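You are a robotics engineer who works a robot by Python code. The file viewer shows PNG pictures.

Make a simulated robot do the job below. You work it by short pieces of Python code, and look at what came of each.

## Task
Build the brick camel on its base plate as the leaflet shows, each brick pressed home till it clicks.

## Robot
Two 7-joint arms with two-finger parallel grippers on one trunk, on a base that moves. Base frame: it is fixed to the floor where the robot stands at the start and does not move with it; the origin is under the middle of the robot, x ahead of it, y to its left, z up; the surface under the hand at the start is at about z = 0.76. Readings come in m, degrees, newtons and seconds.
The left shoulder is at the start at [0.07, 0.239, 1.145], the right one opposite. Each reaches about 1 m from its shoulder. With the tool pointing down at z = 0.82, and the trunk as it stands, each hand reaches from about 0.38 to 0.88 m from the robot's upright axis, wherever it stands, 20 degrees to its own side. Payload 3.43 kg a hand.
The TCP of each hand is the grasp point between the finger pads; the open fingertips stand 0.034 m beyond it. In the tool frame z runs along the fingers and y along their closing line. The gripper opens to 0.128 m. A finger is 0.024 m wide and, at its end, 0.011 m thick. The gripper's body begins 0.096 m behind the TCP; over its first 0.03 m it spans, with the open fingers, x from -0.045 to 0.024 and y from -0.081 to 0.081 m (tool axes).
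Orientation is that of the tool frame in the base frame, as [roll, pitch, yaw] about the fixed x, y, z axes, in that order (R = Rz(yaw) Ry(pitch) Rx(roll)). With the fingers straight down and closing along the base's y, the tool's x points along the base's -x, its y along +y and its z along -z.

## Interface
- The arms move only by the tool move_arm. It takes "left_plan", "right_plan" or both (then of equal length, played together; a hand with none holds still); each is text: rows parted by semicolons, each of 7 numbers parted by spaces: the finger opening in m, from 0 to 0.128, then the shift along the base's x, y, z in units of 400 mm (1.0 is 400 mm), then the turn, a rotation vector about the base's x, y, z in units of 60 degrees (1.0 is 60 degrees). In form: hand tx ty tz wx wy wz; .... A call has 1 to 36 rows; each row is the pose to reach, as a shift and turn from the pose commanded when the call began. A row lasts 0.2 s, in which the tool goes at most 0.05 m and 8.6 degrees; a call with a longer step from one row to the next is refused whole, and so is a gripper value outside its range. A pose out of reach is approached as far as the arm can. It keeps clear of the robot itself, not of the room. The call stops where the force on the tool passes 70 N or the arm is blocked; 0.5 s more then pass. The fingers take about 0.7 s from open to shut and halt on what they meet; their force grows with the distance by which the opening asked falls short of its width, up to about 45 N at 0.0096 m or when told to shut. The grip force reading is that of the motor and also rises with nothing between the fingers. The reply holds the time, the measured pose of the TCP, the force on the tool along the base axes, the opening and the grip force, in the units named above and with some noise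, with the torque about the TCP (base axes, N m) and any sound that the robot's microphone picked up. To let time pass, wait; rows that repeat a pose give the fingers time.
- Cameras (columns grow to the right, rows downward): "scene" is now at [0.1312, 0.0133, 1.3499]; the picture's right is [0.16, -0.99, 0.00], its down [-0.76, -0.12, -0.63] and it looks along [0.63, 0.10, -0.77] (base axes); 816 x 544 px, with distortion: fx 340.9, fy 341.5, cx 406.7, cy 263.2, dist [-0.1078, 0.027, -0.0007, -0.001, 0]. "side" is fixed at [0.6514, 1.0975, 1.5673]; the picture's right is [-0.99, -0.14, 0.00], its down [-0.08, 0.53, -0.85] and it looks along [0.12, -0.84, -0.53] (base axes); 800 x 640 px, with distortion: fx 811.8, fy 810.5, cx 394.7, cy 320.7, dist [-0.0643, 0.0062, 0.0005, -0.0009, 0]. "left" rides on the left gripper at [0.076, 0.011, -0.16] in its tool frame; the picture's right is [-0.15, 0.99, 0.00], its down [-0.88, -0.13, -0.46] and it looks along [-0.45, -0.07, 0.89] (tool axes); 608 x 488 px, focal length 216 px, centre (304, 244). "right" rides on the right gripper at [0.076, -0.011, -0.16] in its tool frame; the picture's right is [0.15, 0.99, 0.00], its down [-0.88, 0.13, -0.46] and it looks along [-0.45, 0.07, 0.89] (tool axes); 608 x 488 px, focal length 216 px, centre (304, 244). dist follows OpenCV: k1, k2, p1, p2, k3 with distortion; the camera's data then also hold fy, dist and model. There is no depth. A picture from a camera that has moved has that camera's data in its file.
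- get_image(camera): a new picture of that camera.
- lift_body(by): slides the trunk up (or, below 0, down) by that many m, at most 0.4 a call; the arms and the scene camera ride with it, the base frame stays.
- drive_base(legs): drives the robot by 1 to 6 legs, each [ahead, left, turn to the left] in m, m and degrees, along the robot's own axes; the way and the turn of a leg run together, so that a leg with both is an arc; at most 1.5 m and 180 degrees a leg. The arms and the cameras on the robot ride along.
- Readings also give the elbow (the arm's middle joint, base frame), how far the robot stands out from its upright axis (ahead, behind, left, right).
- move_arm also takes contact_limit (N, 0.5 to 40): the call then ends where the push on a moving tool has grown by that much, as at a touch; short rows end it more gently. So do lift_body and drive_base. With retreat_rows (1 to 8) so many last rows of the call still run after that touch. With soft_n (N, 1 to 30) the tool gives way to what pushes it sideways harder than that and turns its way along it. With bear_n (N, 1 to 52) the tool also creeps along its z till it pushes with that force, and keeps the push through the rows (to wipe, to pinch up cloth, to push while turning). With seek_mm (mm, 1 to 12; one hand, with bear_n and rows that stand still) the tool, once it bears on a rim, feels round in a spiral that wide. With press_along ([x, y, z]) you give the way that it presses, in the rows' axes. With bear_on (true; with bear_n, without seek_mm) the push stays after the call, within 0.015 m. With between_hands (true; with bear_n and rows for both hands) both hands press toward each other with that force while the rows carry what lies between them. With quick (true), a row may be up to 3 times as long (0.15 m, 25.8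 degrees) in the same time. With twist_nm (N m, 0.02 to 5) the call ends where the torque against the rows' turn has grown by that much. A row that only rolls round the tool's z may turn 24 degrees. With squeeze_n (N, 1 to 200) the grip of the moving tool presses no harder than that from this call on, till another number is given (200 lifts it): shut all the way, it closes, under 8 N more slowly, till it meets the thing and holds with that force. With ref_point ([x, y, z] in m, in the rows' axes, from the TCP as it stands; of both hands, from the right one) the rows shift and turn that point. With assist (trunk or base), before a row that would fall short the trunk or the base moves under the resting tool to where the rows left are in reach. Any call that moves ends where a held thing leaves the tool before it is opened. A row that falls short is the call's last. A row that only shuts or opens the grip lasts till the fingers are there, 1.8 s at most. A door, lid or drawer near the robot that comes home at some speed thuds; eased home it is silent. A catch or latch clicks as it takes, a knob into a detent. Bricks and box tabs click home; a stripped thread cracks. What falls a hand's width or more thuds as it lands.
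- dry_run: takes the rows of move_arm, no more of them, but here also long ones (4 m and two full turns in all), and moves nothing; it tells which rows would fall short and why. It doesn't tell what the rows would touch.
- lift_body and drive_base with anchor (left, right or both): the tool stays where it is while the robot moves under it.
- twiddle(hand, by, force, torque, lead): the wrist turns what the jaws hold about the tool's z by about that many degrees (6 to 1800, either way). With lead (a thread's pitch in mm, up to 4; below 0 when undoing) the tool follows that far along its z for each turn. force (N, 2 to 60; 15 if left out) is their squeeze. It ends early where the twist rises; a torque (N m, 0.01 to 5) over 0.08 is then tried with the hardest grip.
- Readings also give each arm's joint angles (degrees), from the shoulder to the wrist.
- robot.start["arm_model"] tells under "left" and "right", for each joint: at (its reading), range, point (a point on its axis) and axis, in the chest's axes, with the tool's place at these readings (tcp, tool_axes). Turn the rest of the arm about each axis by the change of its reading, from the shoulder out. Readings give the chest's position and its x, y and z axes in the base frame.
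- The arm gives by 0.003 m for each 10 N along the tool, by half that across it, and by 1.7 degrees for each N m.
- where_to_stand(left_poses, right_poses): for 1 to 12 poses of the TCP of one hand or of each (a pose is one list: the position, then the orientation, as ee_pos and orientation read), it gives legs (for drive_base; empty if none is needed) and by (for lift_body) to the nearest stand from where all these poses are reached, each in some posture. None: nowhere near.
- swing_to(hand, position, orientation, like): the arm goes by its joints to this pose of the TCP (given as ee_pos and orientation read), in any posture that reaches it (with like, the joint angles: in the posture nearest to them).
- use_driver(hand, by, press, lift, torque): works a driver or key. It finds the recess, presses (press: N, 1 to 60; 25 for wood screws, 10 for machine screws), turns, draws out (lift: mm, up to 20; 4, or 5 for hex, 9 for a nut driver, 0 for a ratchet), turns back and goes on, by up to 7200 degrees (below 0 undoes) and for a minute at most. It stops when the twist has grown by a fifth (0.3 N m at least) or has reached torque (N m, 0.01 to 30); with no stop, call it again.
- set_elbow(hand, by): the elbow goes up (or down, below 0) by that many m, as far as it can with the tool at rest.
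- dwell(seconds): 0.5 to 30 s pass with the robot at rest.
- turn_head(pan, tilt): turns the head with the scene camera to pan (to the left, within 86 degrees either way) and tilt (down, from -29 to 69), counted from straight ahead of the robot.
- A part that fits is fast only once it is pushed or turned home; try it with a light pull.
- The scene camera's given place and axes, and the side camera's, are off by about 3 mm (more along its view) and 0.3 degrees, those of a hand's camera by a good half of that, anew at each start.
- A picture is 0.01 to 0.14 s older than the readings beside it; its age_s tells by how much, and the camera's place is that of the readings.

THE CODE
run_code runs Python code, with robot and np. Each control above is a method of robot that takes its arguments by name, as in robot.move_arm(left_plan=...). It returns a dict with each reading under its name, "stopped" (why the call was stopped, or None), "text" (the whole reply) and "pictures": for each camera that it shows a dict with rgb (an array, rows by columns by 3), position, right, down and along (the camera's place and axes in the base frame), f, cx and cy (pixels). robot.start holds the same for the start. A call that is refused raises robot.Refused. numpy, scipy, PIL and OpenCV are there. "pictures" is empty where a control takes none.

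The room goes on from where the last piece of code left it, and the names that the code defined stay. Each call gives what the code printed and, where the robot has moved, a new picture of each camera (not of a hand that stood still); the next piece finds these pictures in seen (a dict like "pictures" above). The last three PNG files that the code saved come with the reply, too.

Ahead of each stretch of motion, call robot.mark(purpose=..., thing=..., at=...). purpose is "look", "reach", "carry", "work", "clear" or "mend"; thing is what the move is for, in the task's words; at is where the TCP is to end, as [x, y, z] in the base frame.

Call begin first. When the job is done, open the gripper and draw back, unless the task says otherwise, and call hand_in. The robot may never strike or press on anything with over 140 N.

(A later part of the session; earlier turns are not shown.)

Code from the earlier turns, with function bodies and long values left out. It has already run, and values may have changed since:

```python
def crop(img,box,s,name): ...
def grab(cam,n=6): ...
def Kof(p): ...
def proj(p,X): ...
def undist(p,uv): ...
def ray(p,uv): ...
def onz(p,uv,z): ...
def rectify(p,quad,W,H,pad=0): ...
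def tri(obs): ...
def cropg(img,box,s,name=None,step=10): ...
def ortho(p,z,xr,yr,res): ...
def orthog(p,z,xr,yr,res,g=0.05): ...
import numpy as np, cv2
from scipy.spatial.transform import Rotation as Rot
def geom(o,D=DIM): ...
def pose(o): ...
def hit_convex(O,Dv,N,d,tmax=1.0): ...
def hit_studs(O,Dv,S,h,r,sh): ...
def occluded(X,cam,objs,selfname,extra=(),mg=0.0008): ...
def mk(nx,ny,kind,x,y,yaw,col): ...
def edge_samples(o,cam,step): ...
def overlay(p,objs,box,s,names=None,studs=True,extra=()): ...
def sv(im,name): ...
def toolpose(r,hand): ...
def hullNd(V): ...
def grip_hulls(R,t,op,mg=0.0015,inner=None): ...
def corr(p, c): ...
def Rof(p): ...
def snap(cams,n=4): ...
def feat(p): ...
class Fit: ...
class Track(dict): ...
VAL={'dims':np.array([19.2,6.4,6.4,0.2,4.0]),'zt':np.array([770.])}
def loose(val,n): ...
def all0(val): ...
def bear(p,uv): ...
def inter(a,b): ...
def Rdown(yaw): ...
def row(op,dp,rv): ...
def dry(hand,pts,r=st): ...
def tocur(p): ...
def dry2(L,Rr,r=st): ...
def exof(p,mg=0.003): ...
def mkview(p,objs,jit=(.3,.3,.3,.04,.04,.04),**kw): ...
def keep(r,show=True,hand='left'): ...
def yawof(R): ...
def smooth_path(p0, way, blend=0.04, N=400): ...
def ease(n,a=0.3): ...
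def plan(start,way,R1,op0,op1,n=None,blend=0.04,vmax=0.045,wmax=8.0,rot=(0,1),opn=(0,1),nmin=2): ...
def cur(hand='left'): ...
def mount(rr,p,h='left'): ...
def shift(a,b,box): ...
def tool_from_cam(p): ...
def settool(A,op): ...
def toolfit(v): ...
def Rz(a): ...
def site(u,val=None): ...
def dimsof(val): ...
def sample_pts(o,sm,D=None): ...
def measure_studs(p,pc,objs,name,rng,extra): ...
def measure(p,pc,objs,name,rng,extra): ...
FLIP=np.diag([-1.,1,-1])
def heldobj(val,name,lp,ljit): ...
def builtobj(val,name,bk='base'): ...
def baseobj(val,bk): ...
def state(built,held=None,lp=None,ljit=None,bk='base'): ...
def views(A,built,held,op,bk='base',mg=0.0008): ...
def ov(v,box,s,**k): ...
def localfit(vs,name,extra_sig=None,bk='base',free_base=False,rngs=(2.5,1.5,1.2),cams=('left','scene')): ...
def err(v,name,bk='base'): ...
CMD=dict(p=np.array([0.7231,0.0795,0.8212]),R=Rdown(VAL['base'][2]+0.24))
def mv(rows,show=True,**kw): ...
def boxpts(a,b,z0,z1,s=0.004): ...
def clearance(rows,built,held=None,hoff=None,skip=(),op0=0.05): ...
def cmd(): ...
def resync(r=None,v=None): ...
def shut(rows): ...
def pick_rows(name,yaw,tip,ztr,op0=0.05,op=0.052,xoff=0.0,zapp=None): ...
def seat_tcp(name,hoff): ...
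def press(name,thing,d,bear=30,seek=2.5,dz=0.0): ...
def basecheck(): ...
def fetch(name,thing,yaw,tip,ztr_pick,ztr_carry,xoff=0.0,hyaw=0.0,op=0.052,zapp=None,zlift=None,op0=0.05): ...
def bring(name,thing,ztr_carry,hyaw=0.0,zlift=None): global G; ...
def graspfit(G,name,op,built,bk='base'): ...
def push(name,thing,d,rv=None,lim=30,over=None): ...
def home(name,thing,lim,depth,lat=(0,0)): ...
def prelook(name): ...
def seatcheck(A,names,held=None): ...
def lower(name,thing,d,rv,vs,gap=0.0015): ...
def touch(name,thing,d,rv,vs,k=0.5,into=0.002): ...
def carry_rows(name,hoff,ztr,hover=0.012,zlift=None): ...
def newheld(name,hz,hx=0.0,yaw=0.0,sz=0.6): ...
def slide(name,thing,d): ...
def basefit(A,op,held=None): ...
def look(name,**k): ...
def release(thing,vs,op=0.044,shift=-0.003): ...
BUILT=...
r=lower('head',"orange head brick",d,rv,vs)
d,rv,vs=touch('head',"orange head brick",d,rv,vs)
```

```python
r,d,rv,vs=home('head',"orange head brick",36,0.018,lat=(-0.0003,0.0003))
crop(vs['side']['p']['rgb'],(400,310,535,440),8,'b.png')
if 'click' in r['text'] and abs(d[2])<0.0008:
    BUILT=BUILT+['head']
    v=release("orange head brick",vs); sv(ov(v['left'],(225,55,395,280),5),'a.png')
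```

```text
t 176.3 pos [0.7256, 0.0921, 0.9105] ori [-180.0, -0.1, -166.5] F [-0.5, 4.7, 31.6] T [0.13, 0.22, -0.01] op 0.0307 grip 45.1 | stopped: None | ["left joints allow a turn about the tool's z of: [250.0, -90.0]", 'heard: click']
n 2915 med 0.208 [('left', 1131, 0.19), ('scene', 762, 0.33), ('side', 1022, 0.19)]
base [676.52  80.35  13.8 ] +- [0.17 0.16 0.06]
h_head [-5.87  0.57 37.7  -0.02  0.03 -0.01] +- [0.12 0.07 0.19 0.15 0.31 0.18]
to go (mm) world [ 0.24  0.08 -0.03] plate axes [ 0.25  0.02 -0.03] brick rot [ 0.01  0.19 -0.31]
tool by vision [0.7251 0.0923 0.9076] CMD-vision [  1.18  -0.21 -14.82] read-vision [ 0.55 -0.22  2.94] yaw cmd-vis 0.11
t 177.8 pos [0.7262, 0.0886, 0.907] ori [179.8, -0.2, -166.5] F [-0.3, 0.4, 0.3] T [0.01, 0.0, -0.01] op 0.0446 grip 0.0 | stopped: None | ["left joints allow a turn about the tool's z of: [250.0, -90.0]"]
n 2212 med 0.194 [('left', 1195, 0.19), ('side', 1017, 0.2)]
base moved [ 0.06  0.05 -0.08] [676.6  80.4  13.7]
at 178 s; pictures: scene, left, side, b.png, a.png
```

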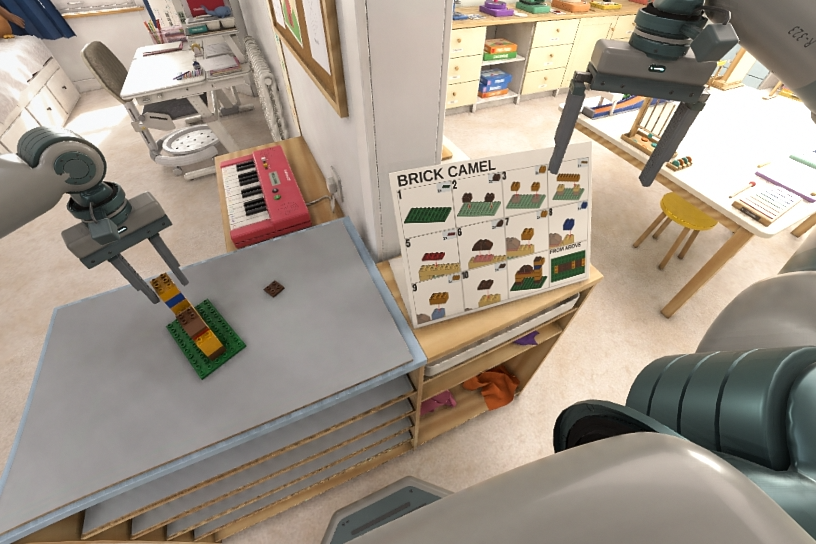

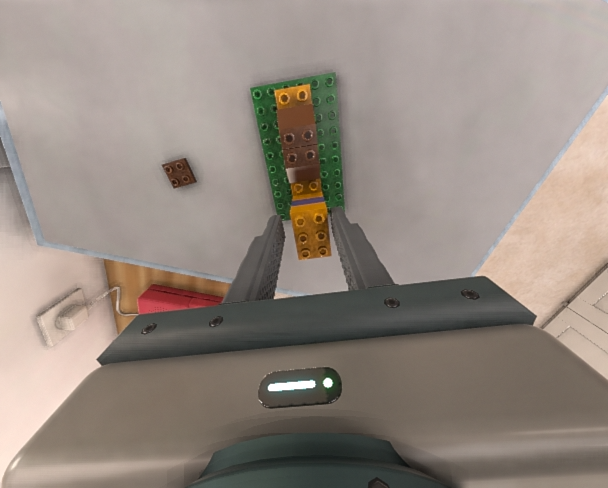

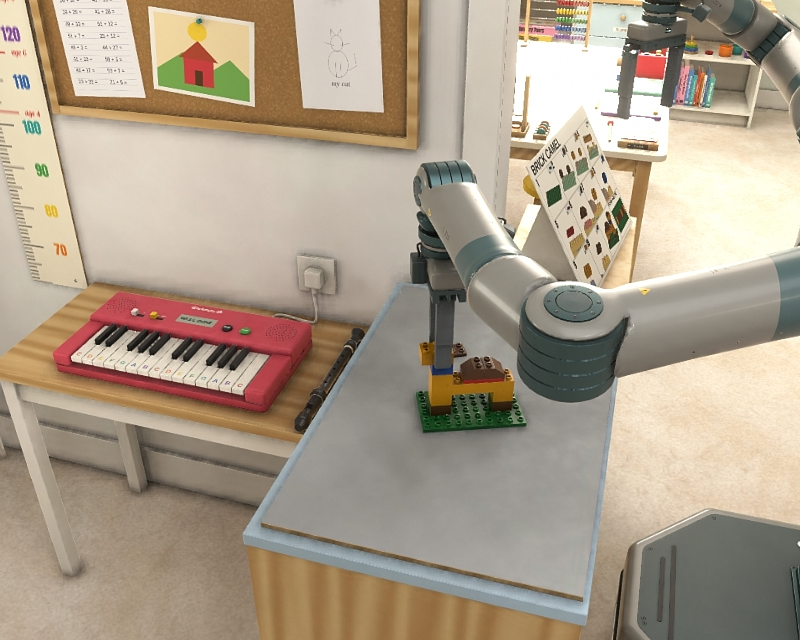

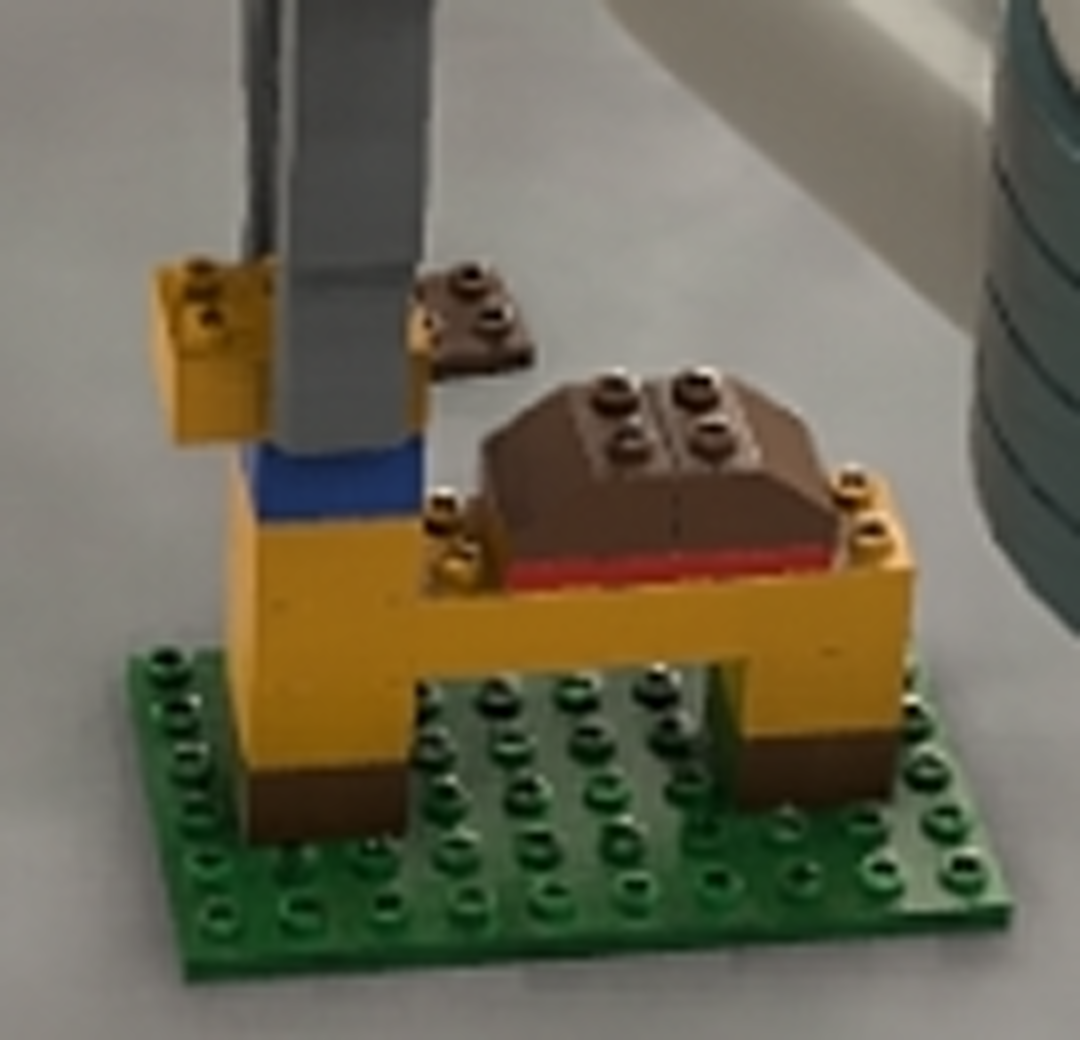

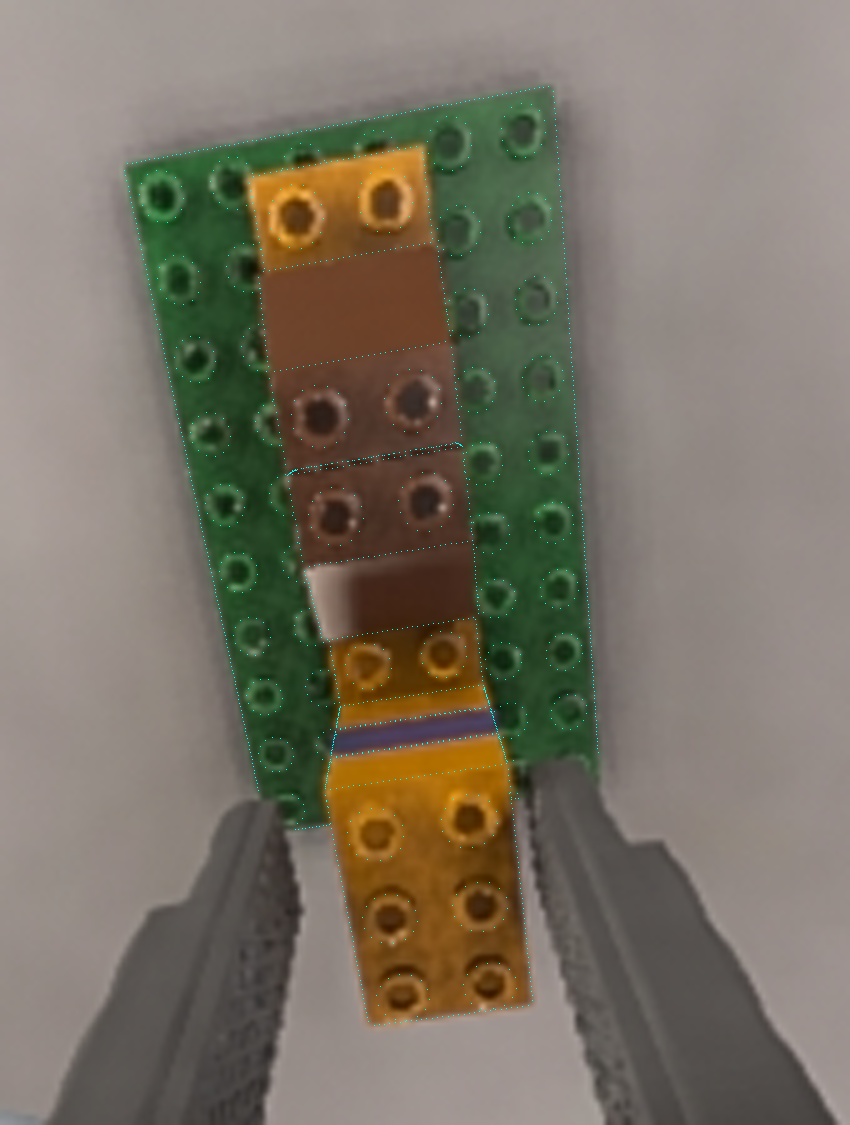

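```python
rows,g=pick_rows('cap',VAL['cap'][2],0.010,0.975,op0=0.044,zapp=0.93)
print(len(rows),clearance(rows,BUILT,op0=0.044)); dr=robot.dry_run(left_plan=';'.join(rows))['text']; print(dr); assert dr.startswith('every')
robot.mark(purpose="reach", thing="brown plate", at=list(g))
r=mv(rows); print(g,r['left_elbow'])
A=snap(['left','scene'],3); vs=views(A,BUILT,None,r['left_opening']); vs['scene']['w']=0.4
F=localfit(list(vs.values()),None,free_base=True,rngs=(3,2,1.5,1.2)); F.show(['base',vs['left']['jit']])
Rt,tt=toolfit(vs['left']); print('tool by vision',tt.round(4),Rot.from_matrix(Rt@FLIP).as_euler('xyz',degrees=True).round(2),'CMD-vision',((CMD['p']-tt)*1e3).round(2),'read-vision',((cur()[1]-tt)*1e3).round(2))
sv(ov(vs['left'],(255,30,608,300),4),'a.png')
```

```text
12 head:3 head:3 head:13 head:35 head:33 head:39 head:66 cap:91 cap:54 cap:27 cap:12 cap:10
every row is in reach
t 180.8 pos [0.7087, -0.0759, 0.81] ori [-180.0, -0.1, -160.3] F [0.4, 0.2, -0.3] T [-0.02, -0.01, 0.02] op 0.0517 grip 0.0 | stopped: None | ["left joints allow a turn about the tool's z of: [270.0, -80.0]"]
[ 0.71112751 -0.07865675  0.811409  ] [0.5953, 0.2462, 1.0564]
n 2057 med 0.227 [('left', 1250, 0.21), ('scene', 807, 0.27)]
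base [676.87  80.37  13.69] +- [0.25 0.15 0.09]
j166 [ 0.68  0.48  1.08  0.2  -0.08  0.05] +- [0.25 0.19 0.15 0.05 0.06 0.08]
tool by vision [ 0.7086 -0.0765  0.8083] [ 0.01  0.17 19.61] CMD-vision [ 2.52 -2.17  3.08] read-vision [0.1  0.58 1.68]
at 181 s; pictures: scene, left, side, a.png
```

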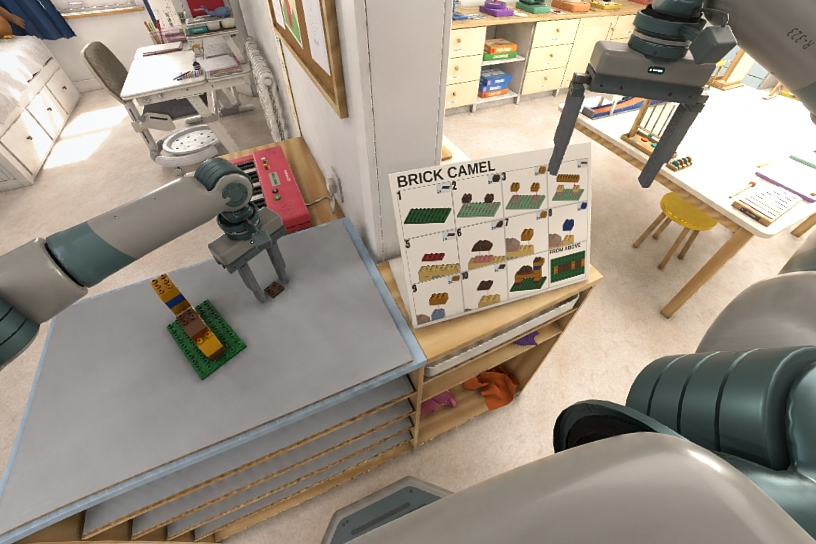

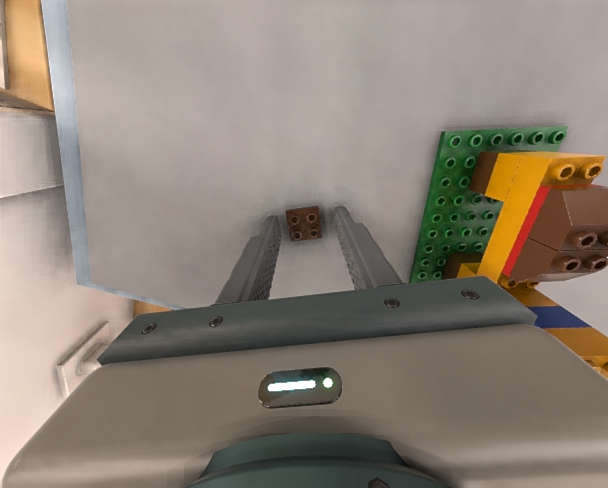

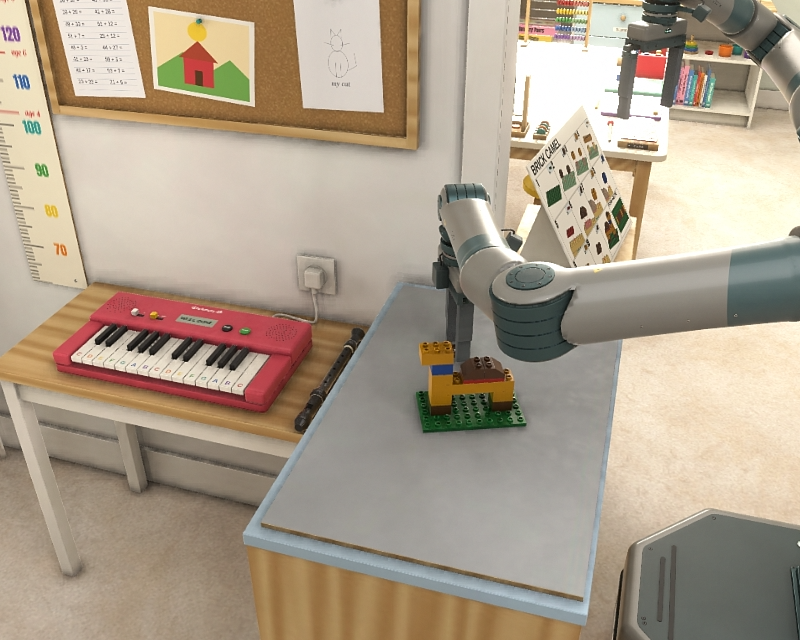

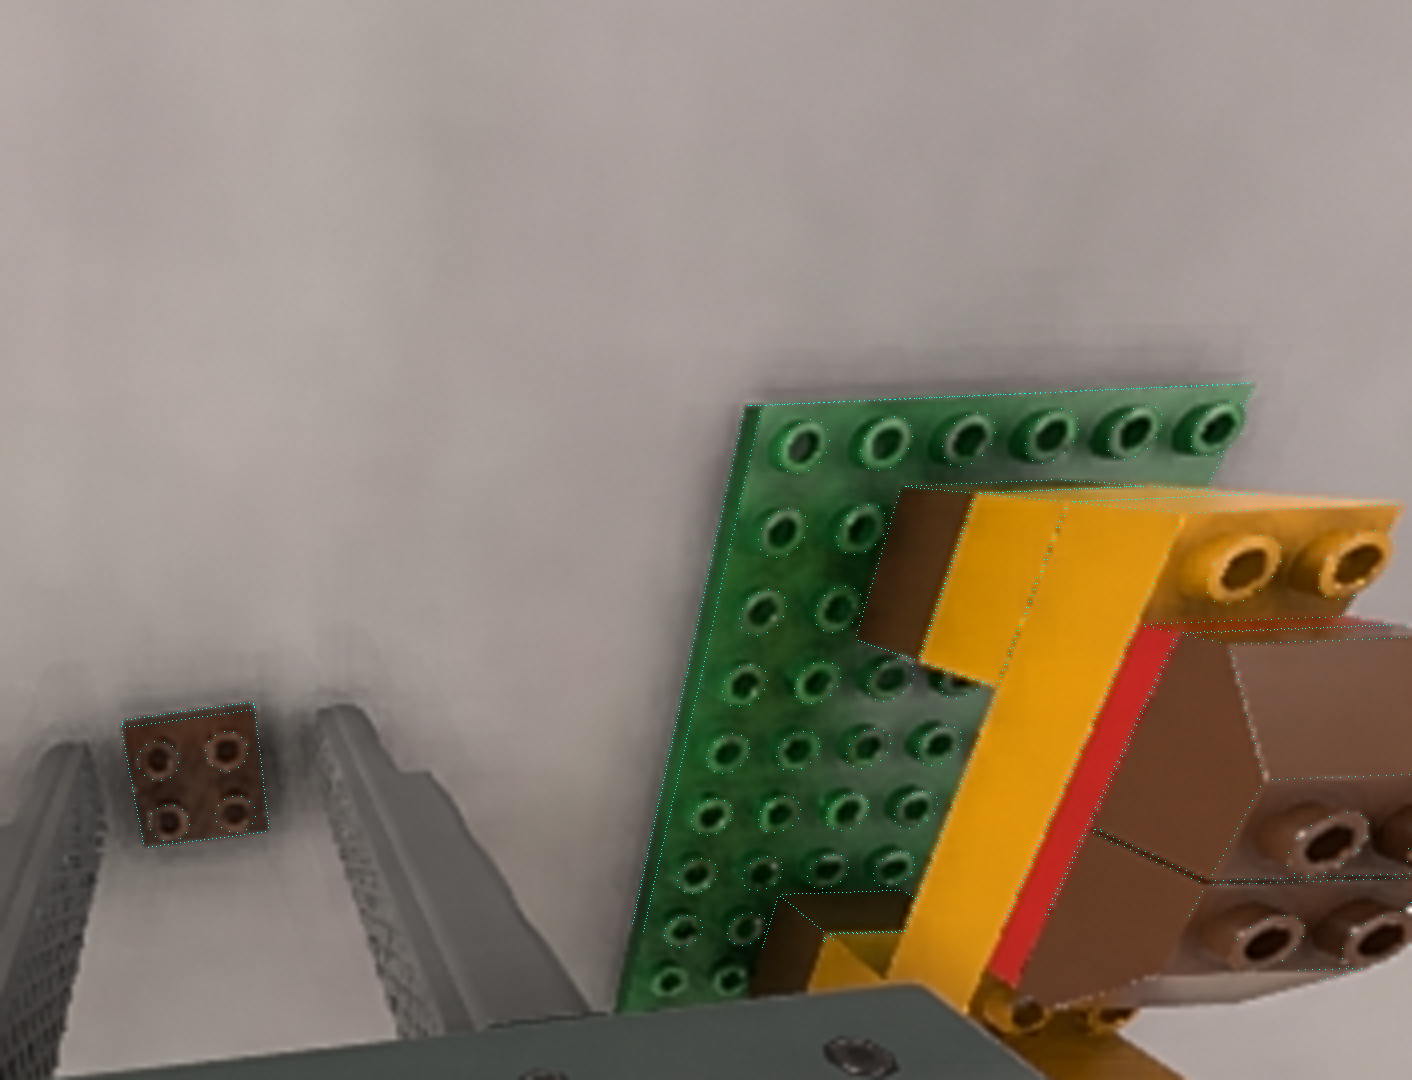

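```python
robot.mark(purpose="reach", thing="brown plate", at=[0.7111,-0.0787,0.803])
dd=np.array([0.0006,0.0,-0.0083])
p0=CMD['p'].copy()
r=mv([row(o,dd*[a,a,b],[0,0,0]) for o,a,b in((0.049,.7,.45),(0.046,1,.75),(0.044,1,.92),(0.043,1,1))],contact_limit=4)
if r['stopped']:
    CMD['p']=np.array([p0[0]+dd[0],p0[1]+dd[1],cur()[1][2]-0.0005]); rows=[row(0.043,[0,0,0.0007],[0,0,0]),row(0,[0,0,0.0007],[0,0,0])]
else: rows=[row(0,[0,0,0],[0,0,0])]
r=mv(rows)
assert 0.027<r['left_opening']<0.034 and not r['stopped']
d,rv,vs=bring('cap',"brown plate",0.972,zlift=0.96)
r=lower('cap',"brown plate",d,rv,vs)
d,rv,vs=look('cap')
sv(ov(vs['left'],(235,70,385,280),6),'a.png'); sv(ov(vs['side'],(400,300,535,440),8),'b.png')
```

```text
t 182.3 pos [0.7104, -0.0774, 0.8033] ori [179.9, -0.1, -160.3] F [-1.6, 1.4, 2.0] T [-0.01, -0.03, 0.03] op 0.0425 grip 0.0 | stopped: None | ["left joints allow a turn about the tool's z of: [260.0, -90.0]"]
t 183.2 pos [0.7105, -0.0774, 0.8033] ori [179.9, 0.0, -160.3] F [1.3, 0.1, 1.8] T [-0.02, -0.05, 0.01] op 0.0303 grip 45.2 | stopped: None | ["left joints allow a turn about the tool's z of: [260.0, -90.0]"]
n 1170 med 0.199 [('left', 1170, 0.2)]
in hand [-0.59  0.57 34.17] [-0.15 -0.11 -0.14] tool [ 0.7113 -0.0787  0.8016] jit sd [0.7  0.64 0.34 0.05 0.07 0.09] {'base': 518, 'br1': 94, 'br2': 28, 'oB': 15, 'oC': 87, 'red': 92, 'body': 136, 'slA': 71, 'slB': 50, 'cap': 79}
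12 head:63 head:65 head:74 head:94 head:111 head:100 head:67 head:44 head:42 head:34 head:16 head:8
t 186.1 pos [0.7215, 0.0908, 0.9342] ori [180.0, 0.1, -166.2] F [-0.4, 1.4, -0.4] T [0.0, 0.0, 0.0] op 0.0303 grip 45.0 | stopped: None | ["left joints allow a turn about the tool's z of: [250.0, -90.0]"]
n 2662 med 0.215 [('left', 802, 0.2), ('scene', 767, 0.29), ('side', 1093, 0.2)]
base [676.38  80.48  13.81] +- [0.32 0.4  0.06]
h_cap [-0.35  0.56 33.73 -0.05  0.03  0.01] +- [0.14 0.09 0.23 0.19 0.38 0.2 ]
to go (mm) world [ 0.22  0.8  -9.93] plate axes [ 0.4   0.72 -9.93] brick rot [ 0.03  0.08 -0.01]
tool by vision [0.7225 0.0911 0.9327] CMD-vision [1.44 0.54 2.06] read-vision [-0.95 -0.29  1.53] yaw cmd-vis -0.16
t 187.4 pos [0.7213, 0.0927, 0.9298] ori [180.0, 0.0, -166.2] F [0.2, 0.3, -0.4] T [-0.07, -0.02, -0.03] op 0.0303 grip 44.6 | stopped: None | ["left joints allow a turn about the tool's z of: [250.0, -90.0]"]
n 2926 med 0.223 [('left', 1090, 0.21), ('scene', 749, 0.32), ('side', 1087, 0.2)]
base [676.48  80.36  13.82] +- [0.32 0.4  0.06]
h_cap [-0.26  0.57 33.66 -0.02  0.01 -0.  ] +- [0.15 0.09 0.23 0.19 0.38 0.2 ]
to go (mm) world [-0.24 -0.3  -5.3 ] plate axes [-0.31 -0.24 -5.3 ] brick rot [0.02 0.13 0.09]
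tool by vision [0.7231 0.0921 0.928 ] CMD-vision [ 0.39 -0.16  1.34] read-vision [-1.85  0.6   1.83] yaw cmd-vis -0.24
at 187 s; pictures: scene, left, side, a.png, b.png
```

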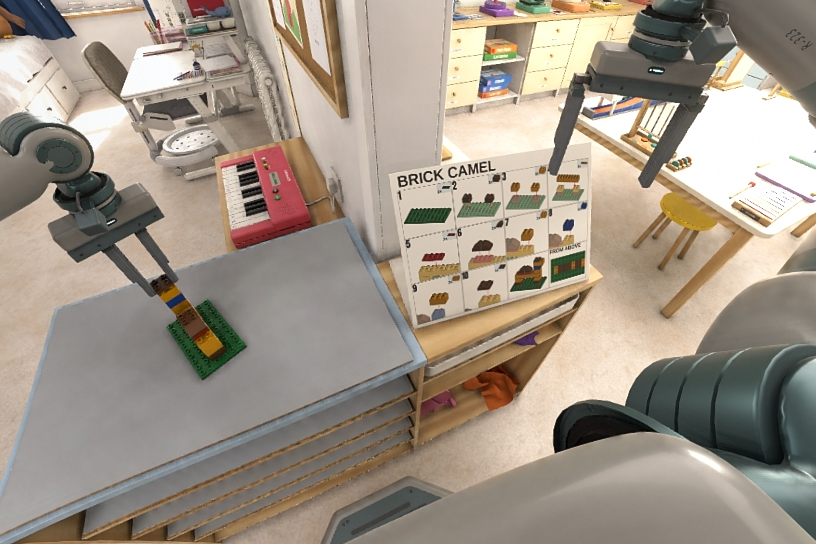

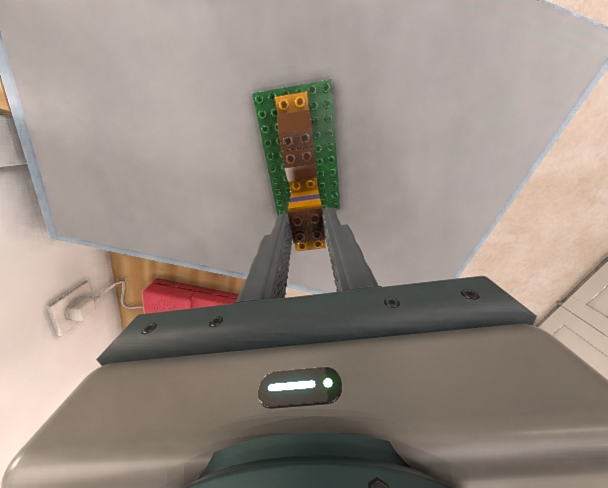

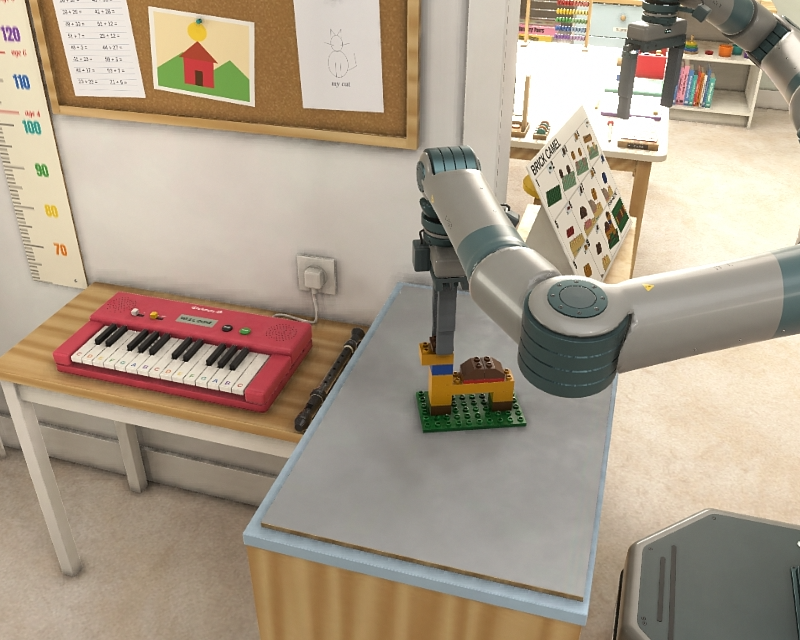

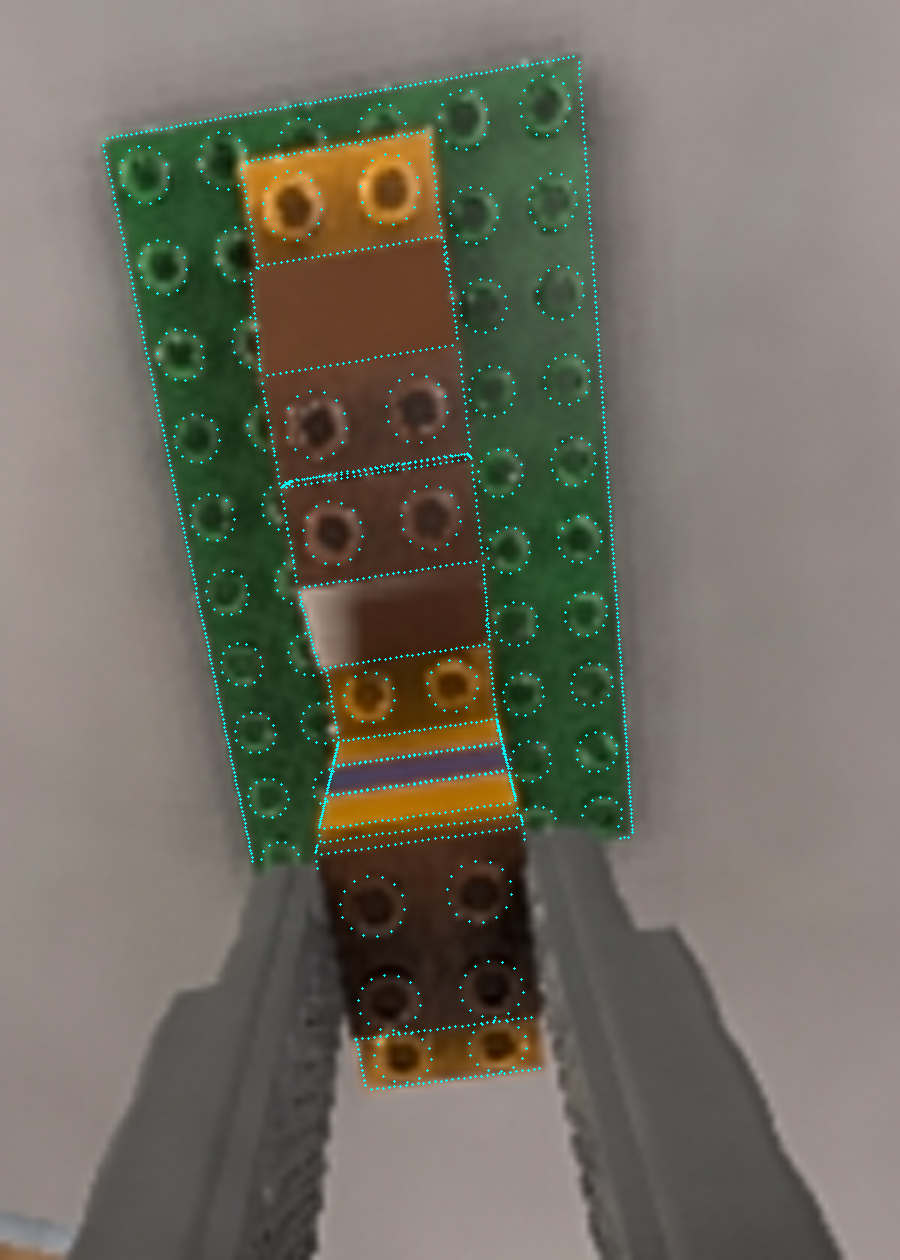

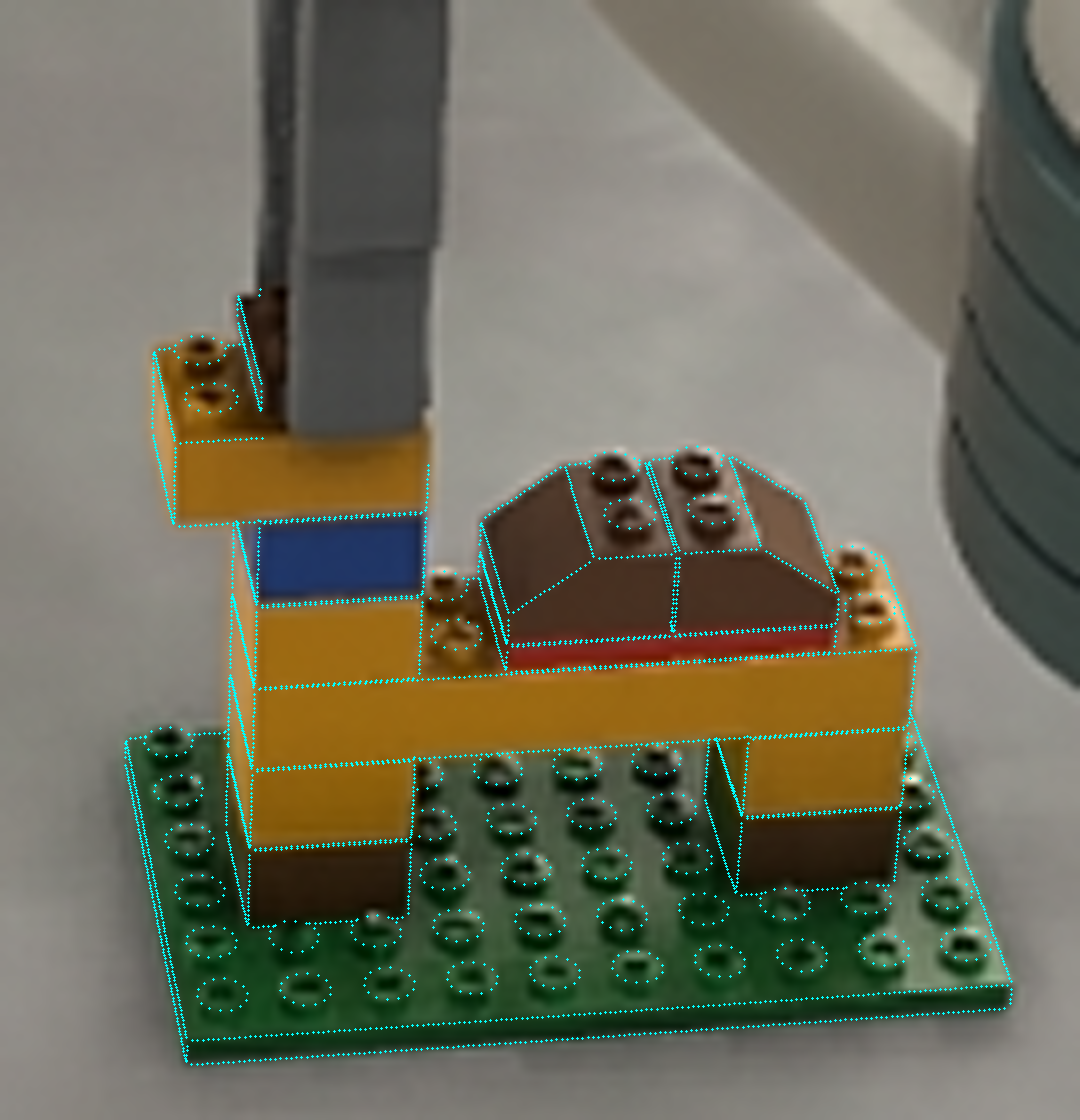

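```python
newheld('cap',34.25,-0.5,sz=0.25)
d,rv,vs=look('cap')
d,rv,vs=touch('cap',"brown plate",d,rv,vs)
```

```text
n 2938 med 0.227 [('left', 1094, 0.23), ('scene', 753, 0.33), ('side', 1091, 0.2)]
base [676.48  80.35  13.82] +- [0.32 0.4  0.06]
h_cap [-0.42  0.57 34.16 -0.02  0.02 -0.  ] +- [0.15 0.09 0.23 0.19 0.38 0.2 ]
to go (mm) world [-0.39 -0.35 -4.8 ] plate axes [-0.46 -0.24 -4.8 ] brick rot [0.01 0.14 0.1 ]
tool by vision [0.7231 0.0921 0.928 ] CMD-vision [ 0.4  -0.15  1.34] read-vision [-1.84  0.6   1.82] yaw cmd-vis -0.24
t 189.0 pos [0.7225, 0.0918, 0.9277] ori [-179.9, 0.0, -166.2] F [0.7, -0.6, 1.4] T [-0.02, 0.06, -0.02] op 0.0303 grip 45.1 | stopped: None | ["left joints allow a turn about the tool's z of: [250.0, -90.0]"]
n 2961 med 0.227 [('left', 1105, 0.22), ('scene', 756, 0.34), ('side', 1100, 0.2)]
base [676.17  80.54  13.92] +- [0.32 0.4  0.06]
h_cap [-0.07  0.54 34.26 -0.02  0.01  0.01] +- [0.14 0.08 0.23 0.19 0.39 0.2 ]
to go (mm) world [ 0.54  0.09 -3.61] plate axes [ 0.55 -0.04 -3.61] brick rot [-0.01  0.12 -0.1 ]
tool by vision [0.7222 0.0921 0.9269] CMD-vision [ 1.14 -0.39 -0.39] read-vision [ 0.3  -0.26  0.82] yaw cmd-vis -0.2
at 189 s; pictures: scene, side
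```

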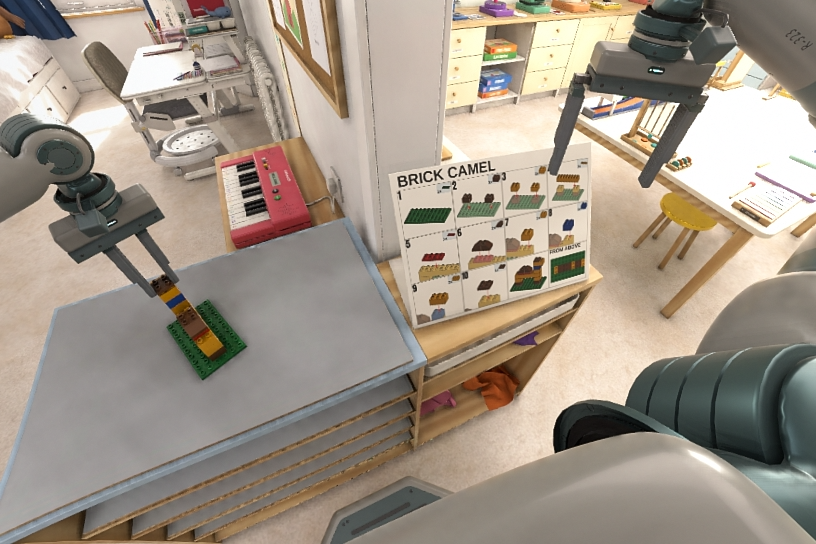

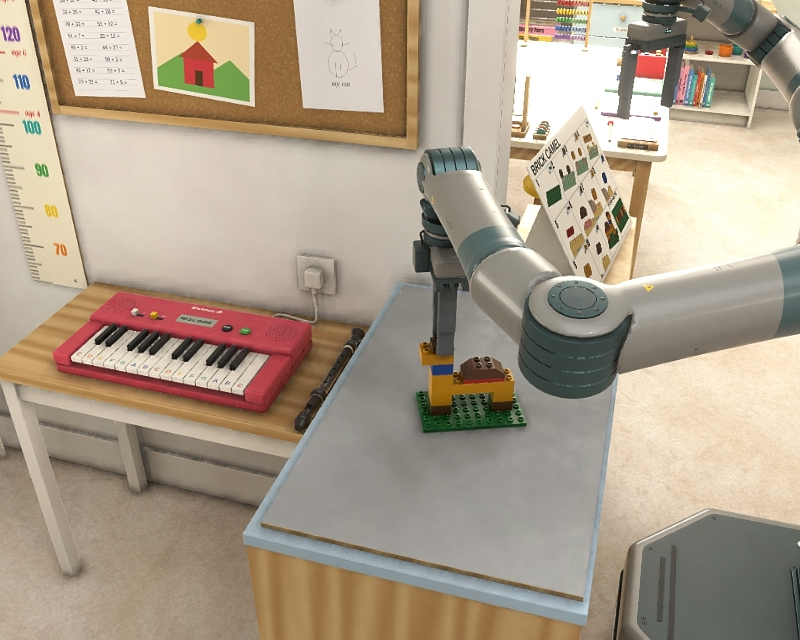

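```python
r,d,rv,vs=home('cap',"brown plate",36,0.018,lat=(0.0,0.0004))
crop(vs['side']['p']['rgb'],(400,300,535,440),8,'b.png')
```

```text
t 191.0 pos [0.7226, 0.0922, 0.9239] ori [-179.8, 0.2, -166.2] F [-0.1, 1.0, 31.0] T [0.13, 0.21, 0.0] op 0.0303 grip 44.7 | stopped: None | ["left joints allow a turn about the tool's z of: [250.0, -90.0]", 'heard: click']
n 2936 med 0.214 [('left', 1107, 0.21), ('scene', 741, 0.28), ('side', 1088, 0.19)]
base [676.34  80.4   13.96] +- [0.32 0.4  0.06]
h_cap [-0.73  0.57 34.27 -0.04 -0.01  0.  ] +- [0.13 0.09 0.22 0.19 0.38 0.2 ]
to go (mm) world [-0.03 -0.05 -0.04] plate axes [-0.05 -0.04 -0.04] brick rot [-0.1  -0.13 -0.07]
tool by vision [0.7222 0.0919 0.9233] CMD-vision [  1.18   0.15 -14.83] read-vision [0.44 0.27 0.58] yaw cmd-vis -0.27
at 191 s; pictures: scene, left, side, b.png
```

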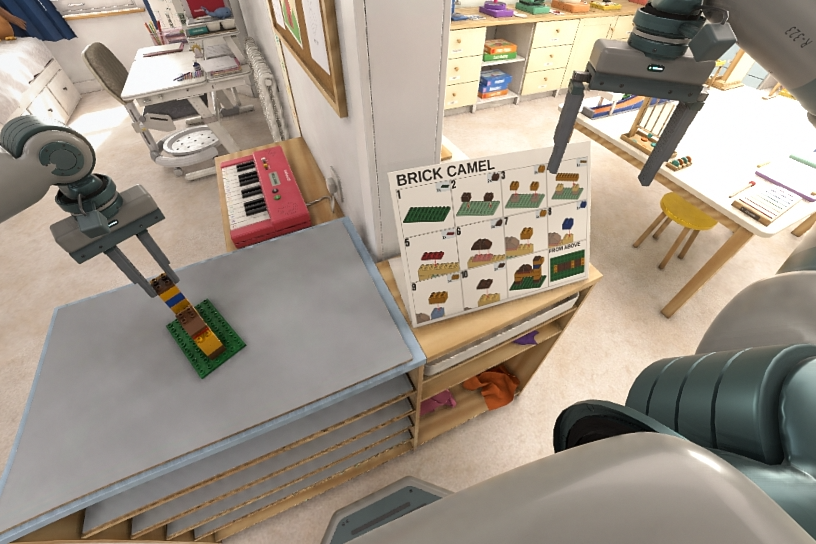

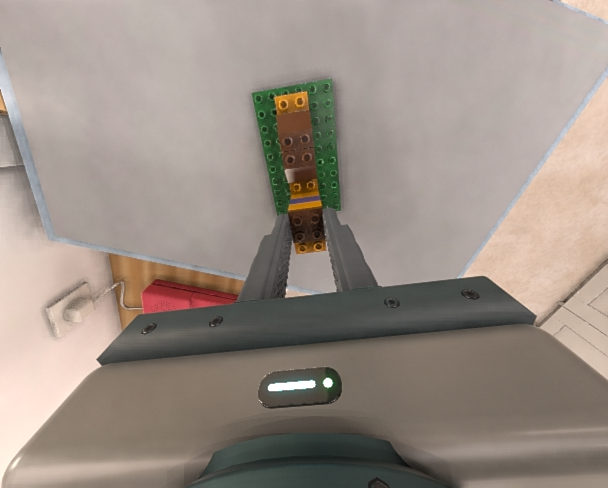

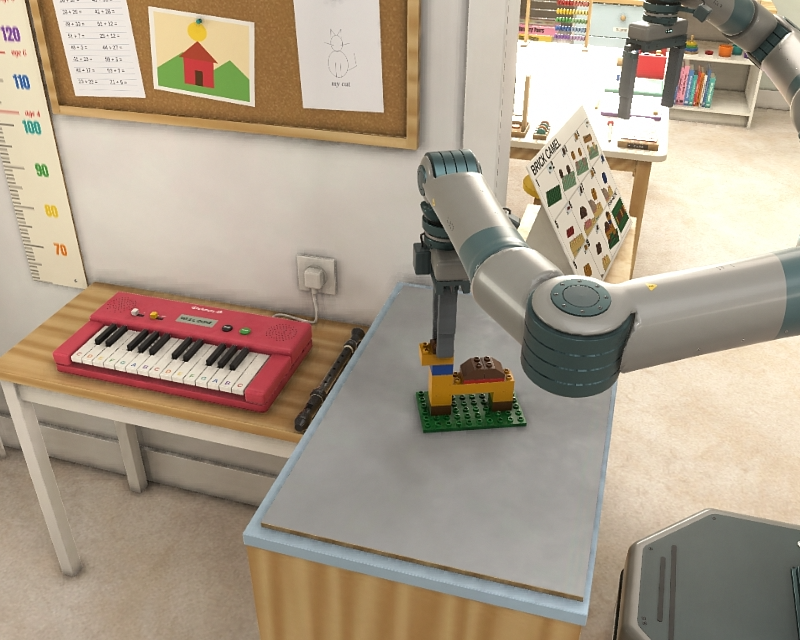

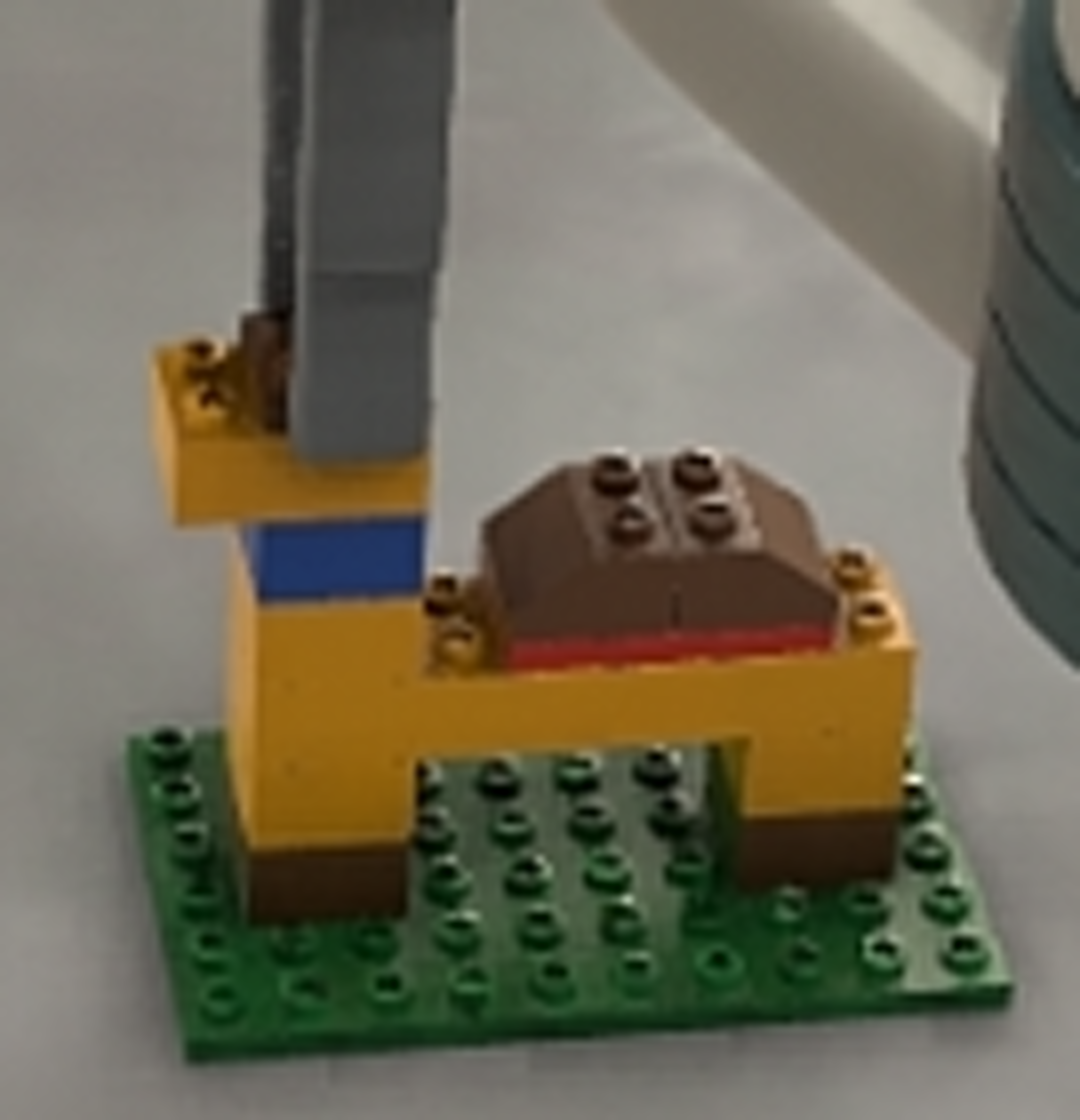

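```python
BUILT=BUILT+['cap']
before=snap(['side'],3)['side']
tt=toolfit(vs['left'])[1]; zseat=tt[2]; up=zseat-CMD['p'][2]
robot.mark(purpose="work", thing="brick camel", at=[tt[0],tt[1],zseat+0.003])
r=mv([row(0,[0,0,z],[0,0,0]) for z in(up*0.5,up*0.85,up+0.001,up+0.0028,up+0.0035)])
A=snap(['left','side'],3)
for nm,box in(('head',(418,345,432,366)),('front foot',(428,400,455,418)),('rear foot',(490,396,515,413)),('plate front',(416,415,450,435)),('plate rear',(495,412,530,431)),('hump',(458,356,508,385))):
    print(nm,shift(before['rgb'],A['side']['rgb'],box))
print('hand picture shift of plate',shift(vs['left']['p']['rgb'],A['left']['rgb'],(245,75,345,200)))
sv(np.concatenate([cropg(before['rgb'],(405,320,535,440),6),cropg(A['side']['rgb'],(405,320,535,440),6)],1),'a.png')
```

```text
t 192.4 pos [0.721, 0.0922, 0.9264] ori [-180.0, 0.1, -166.0] F [-0.2, -0.7, -1.4] T [0.02, -0.03, -0.04] op 0.0303 grip 45.0 | stopped: None | ["left joints allow a turn about the tool's z of: [250.0, -90.0]"]
head (array([ 0.029, -0.842], dtype=float32), 0.9866)
front foot (array([ 0.242, -0.561], dtype=float32), 0.9568)
rear foot (array([ 0.232, -0.549], dtype=float32), 0.9229)
plate front (array([ 0.23 , -0.396], dtype=float32), 0.925)
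plate rear (array([ 0.135, -0.429], dtype=float32), 0.9313)
hump (array([ 0.122, -0.713], dtype=float32), 0.9785)
hand picture shift of plate (array([-0.021,  0.109], dtype=float32), 0.9909)
at 192 s; pictures: scene, side, a.png
```

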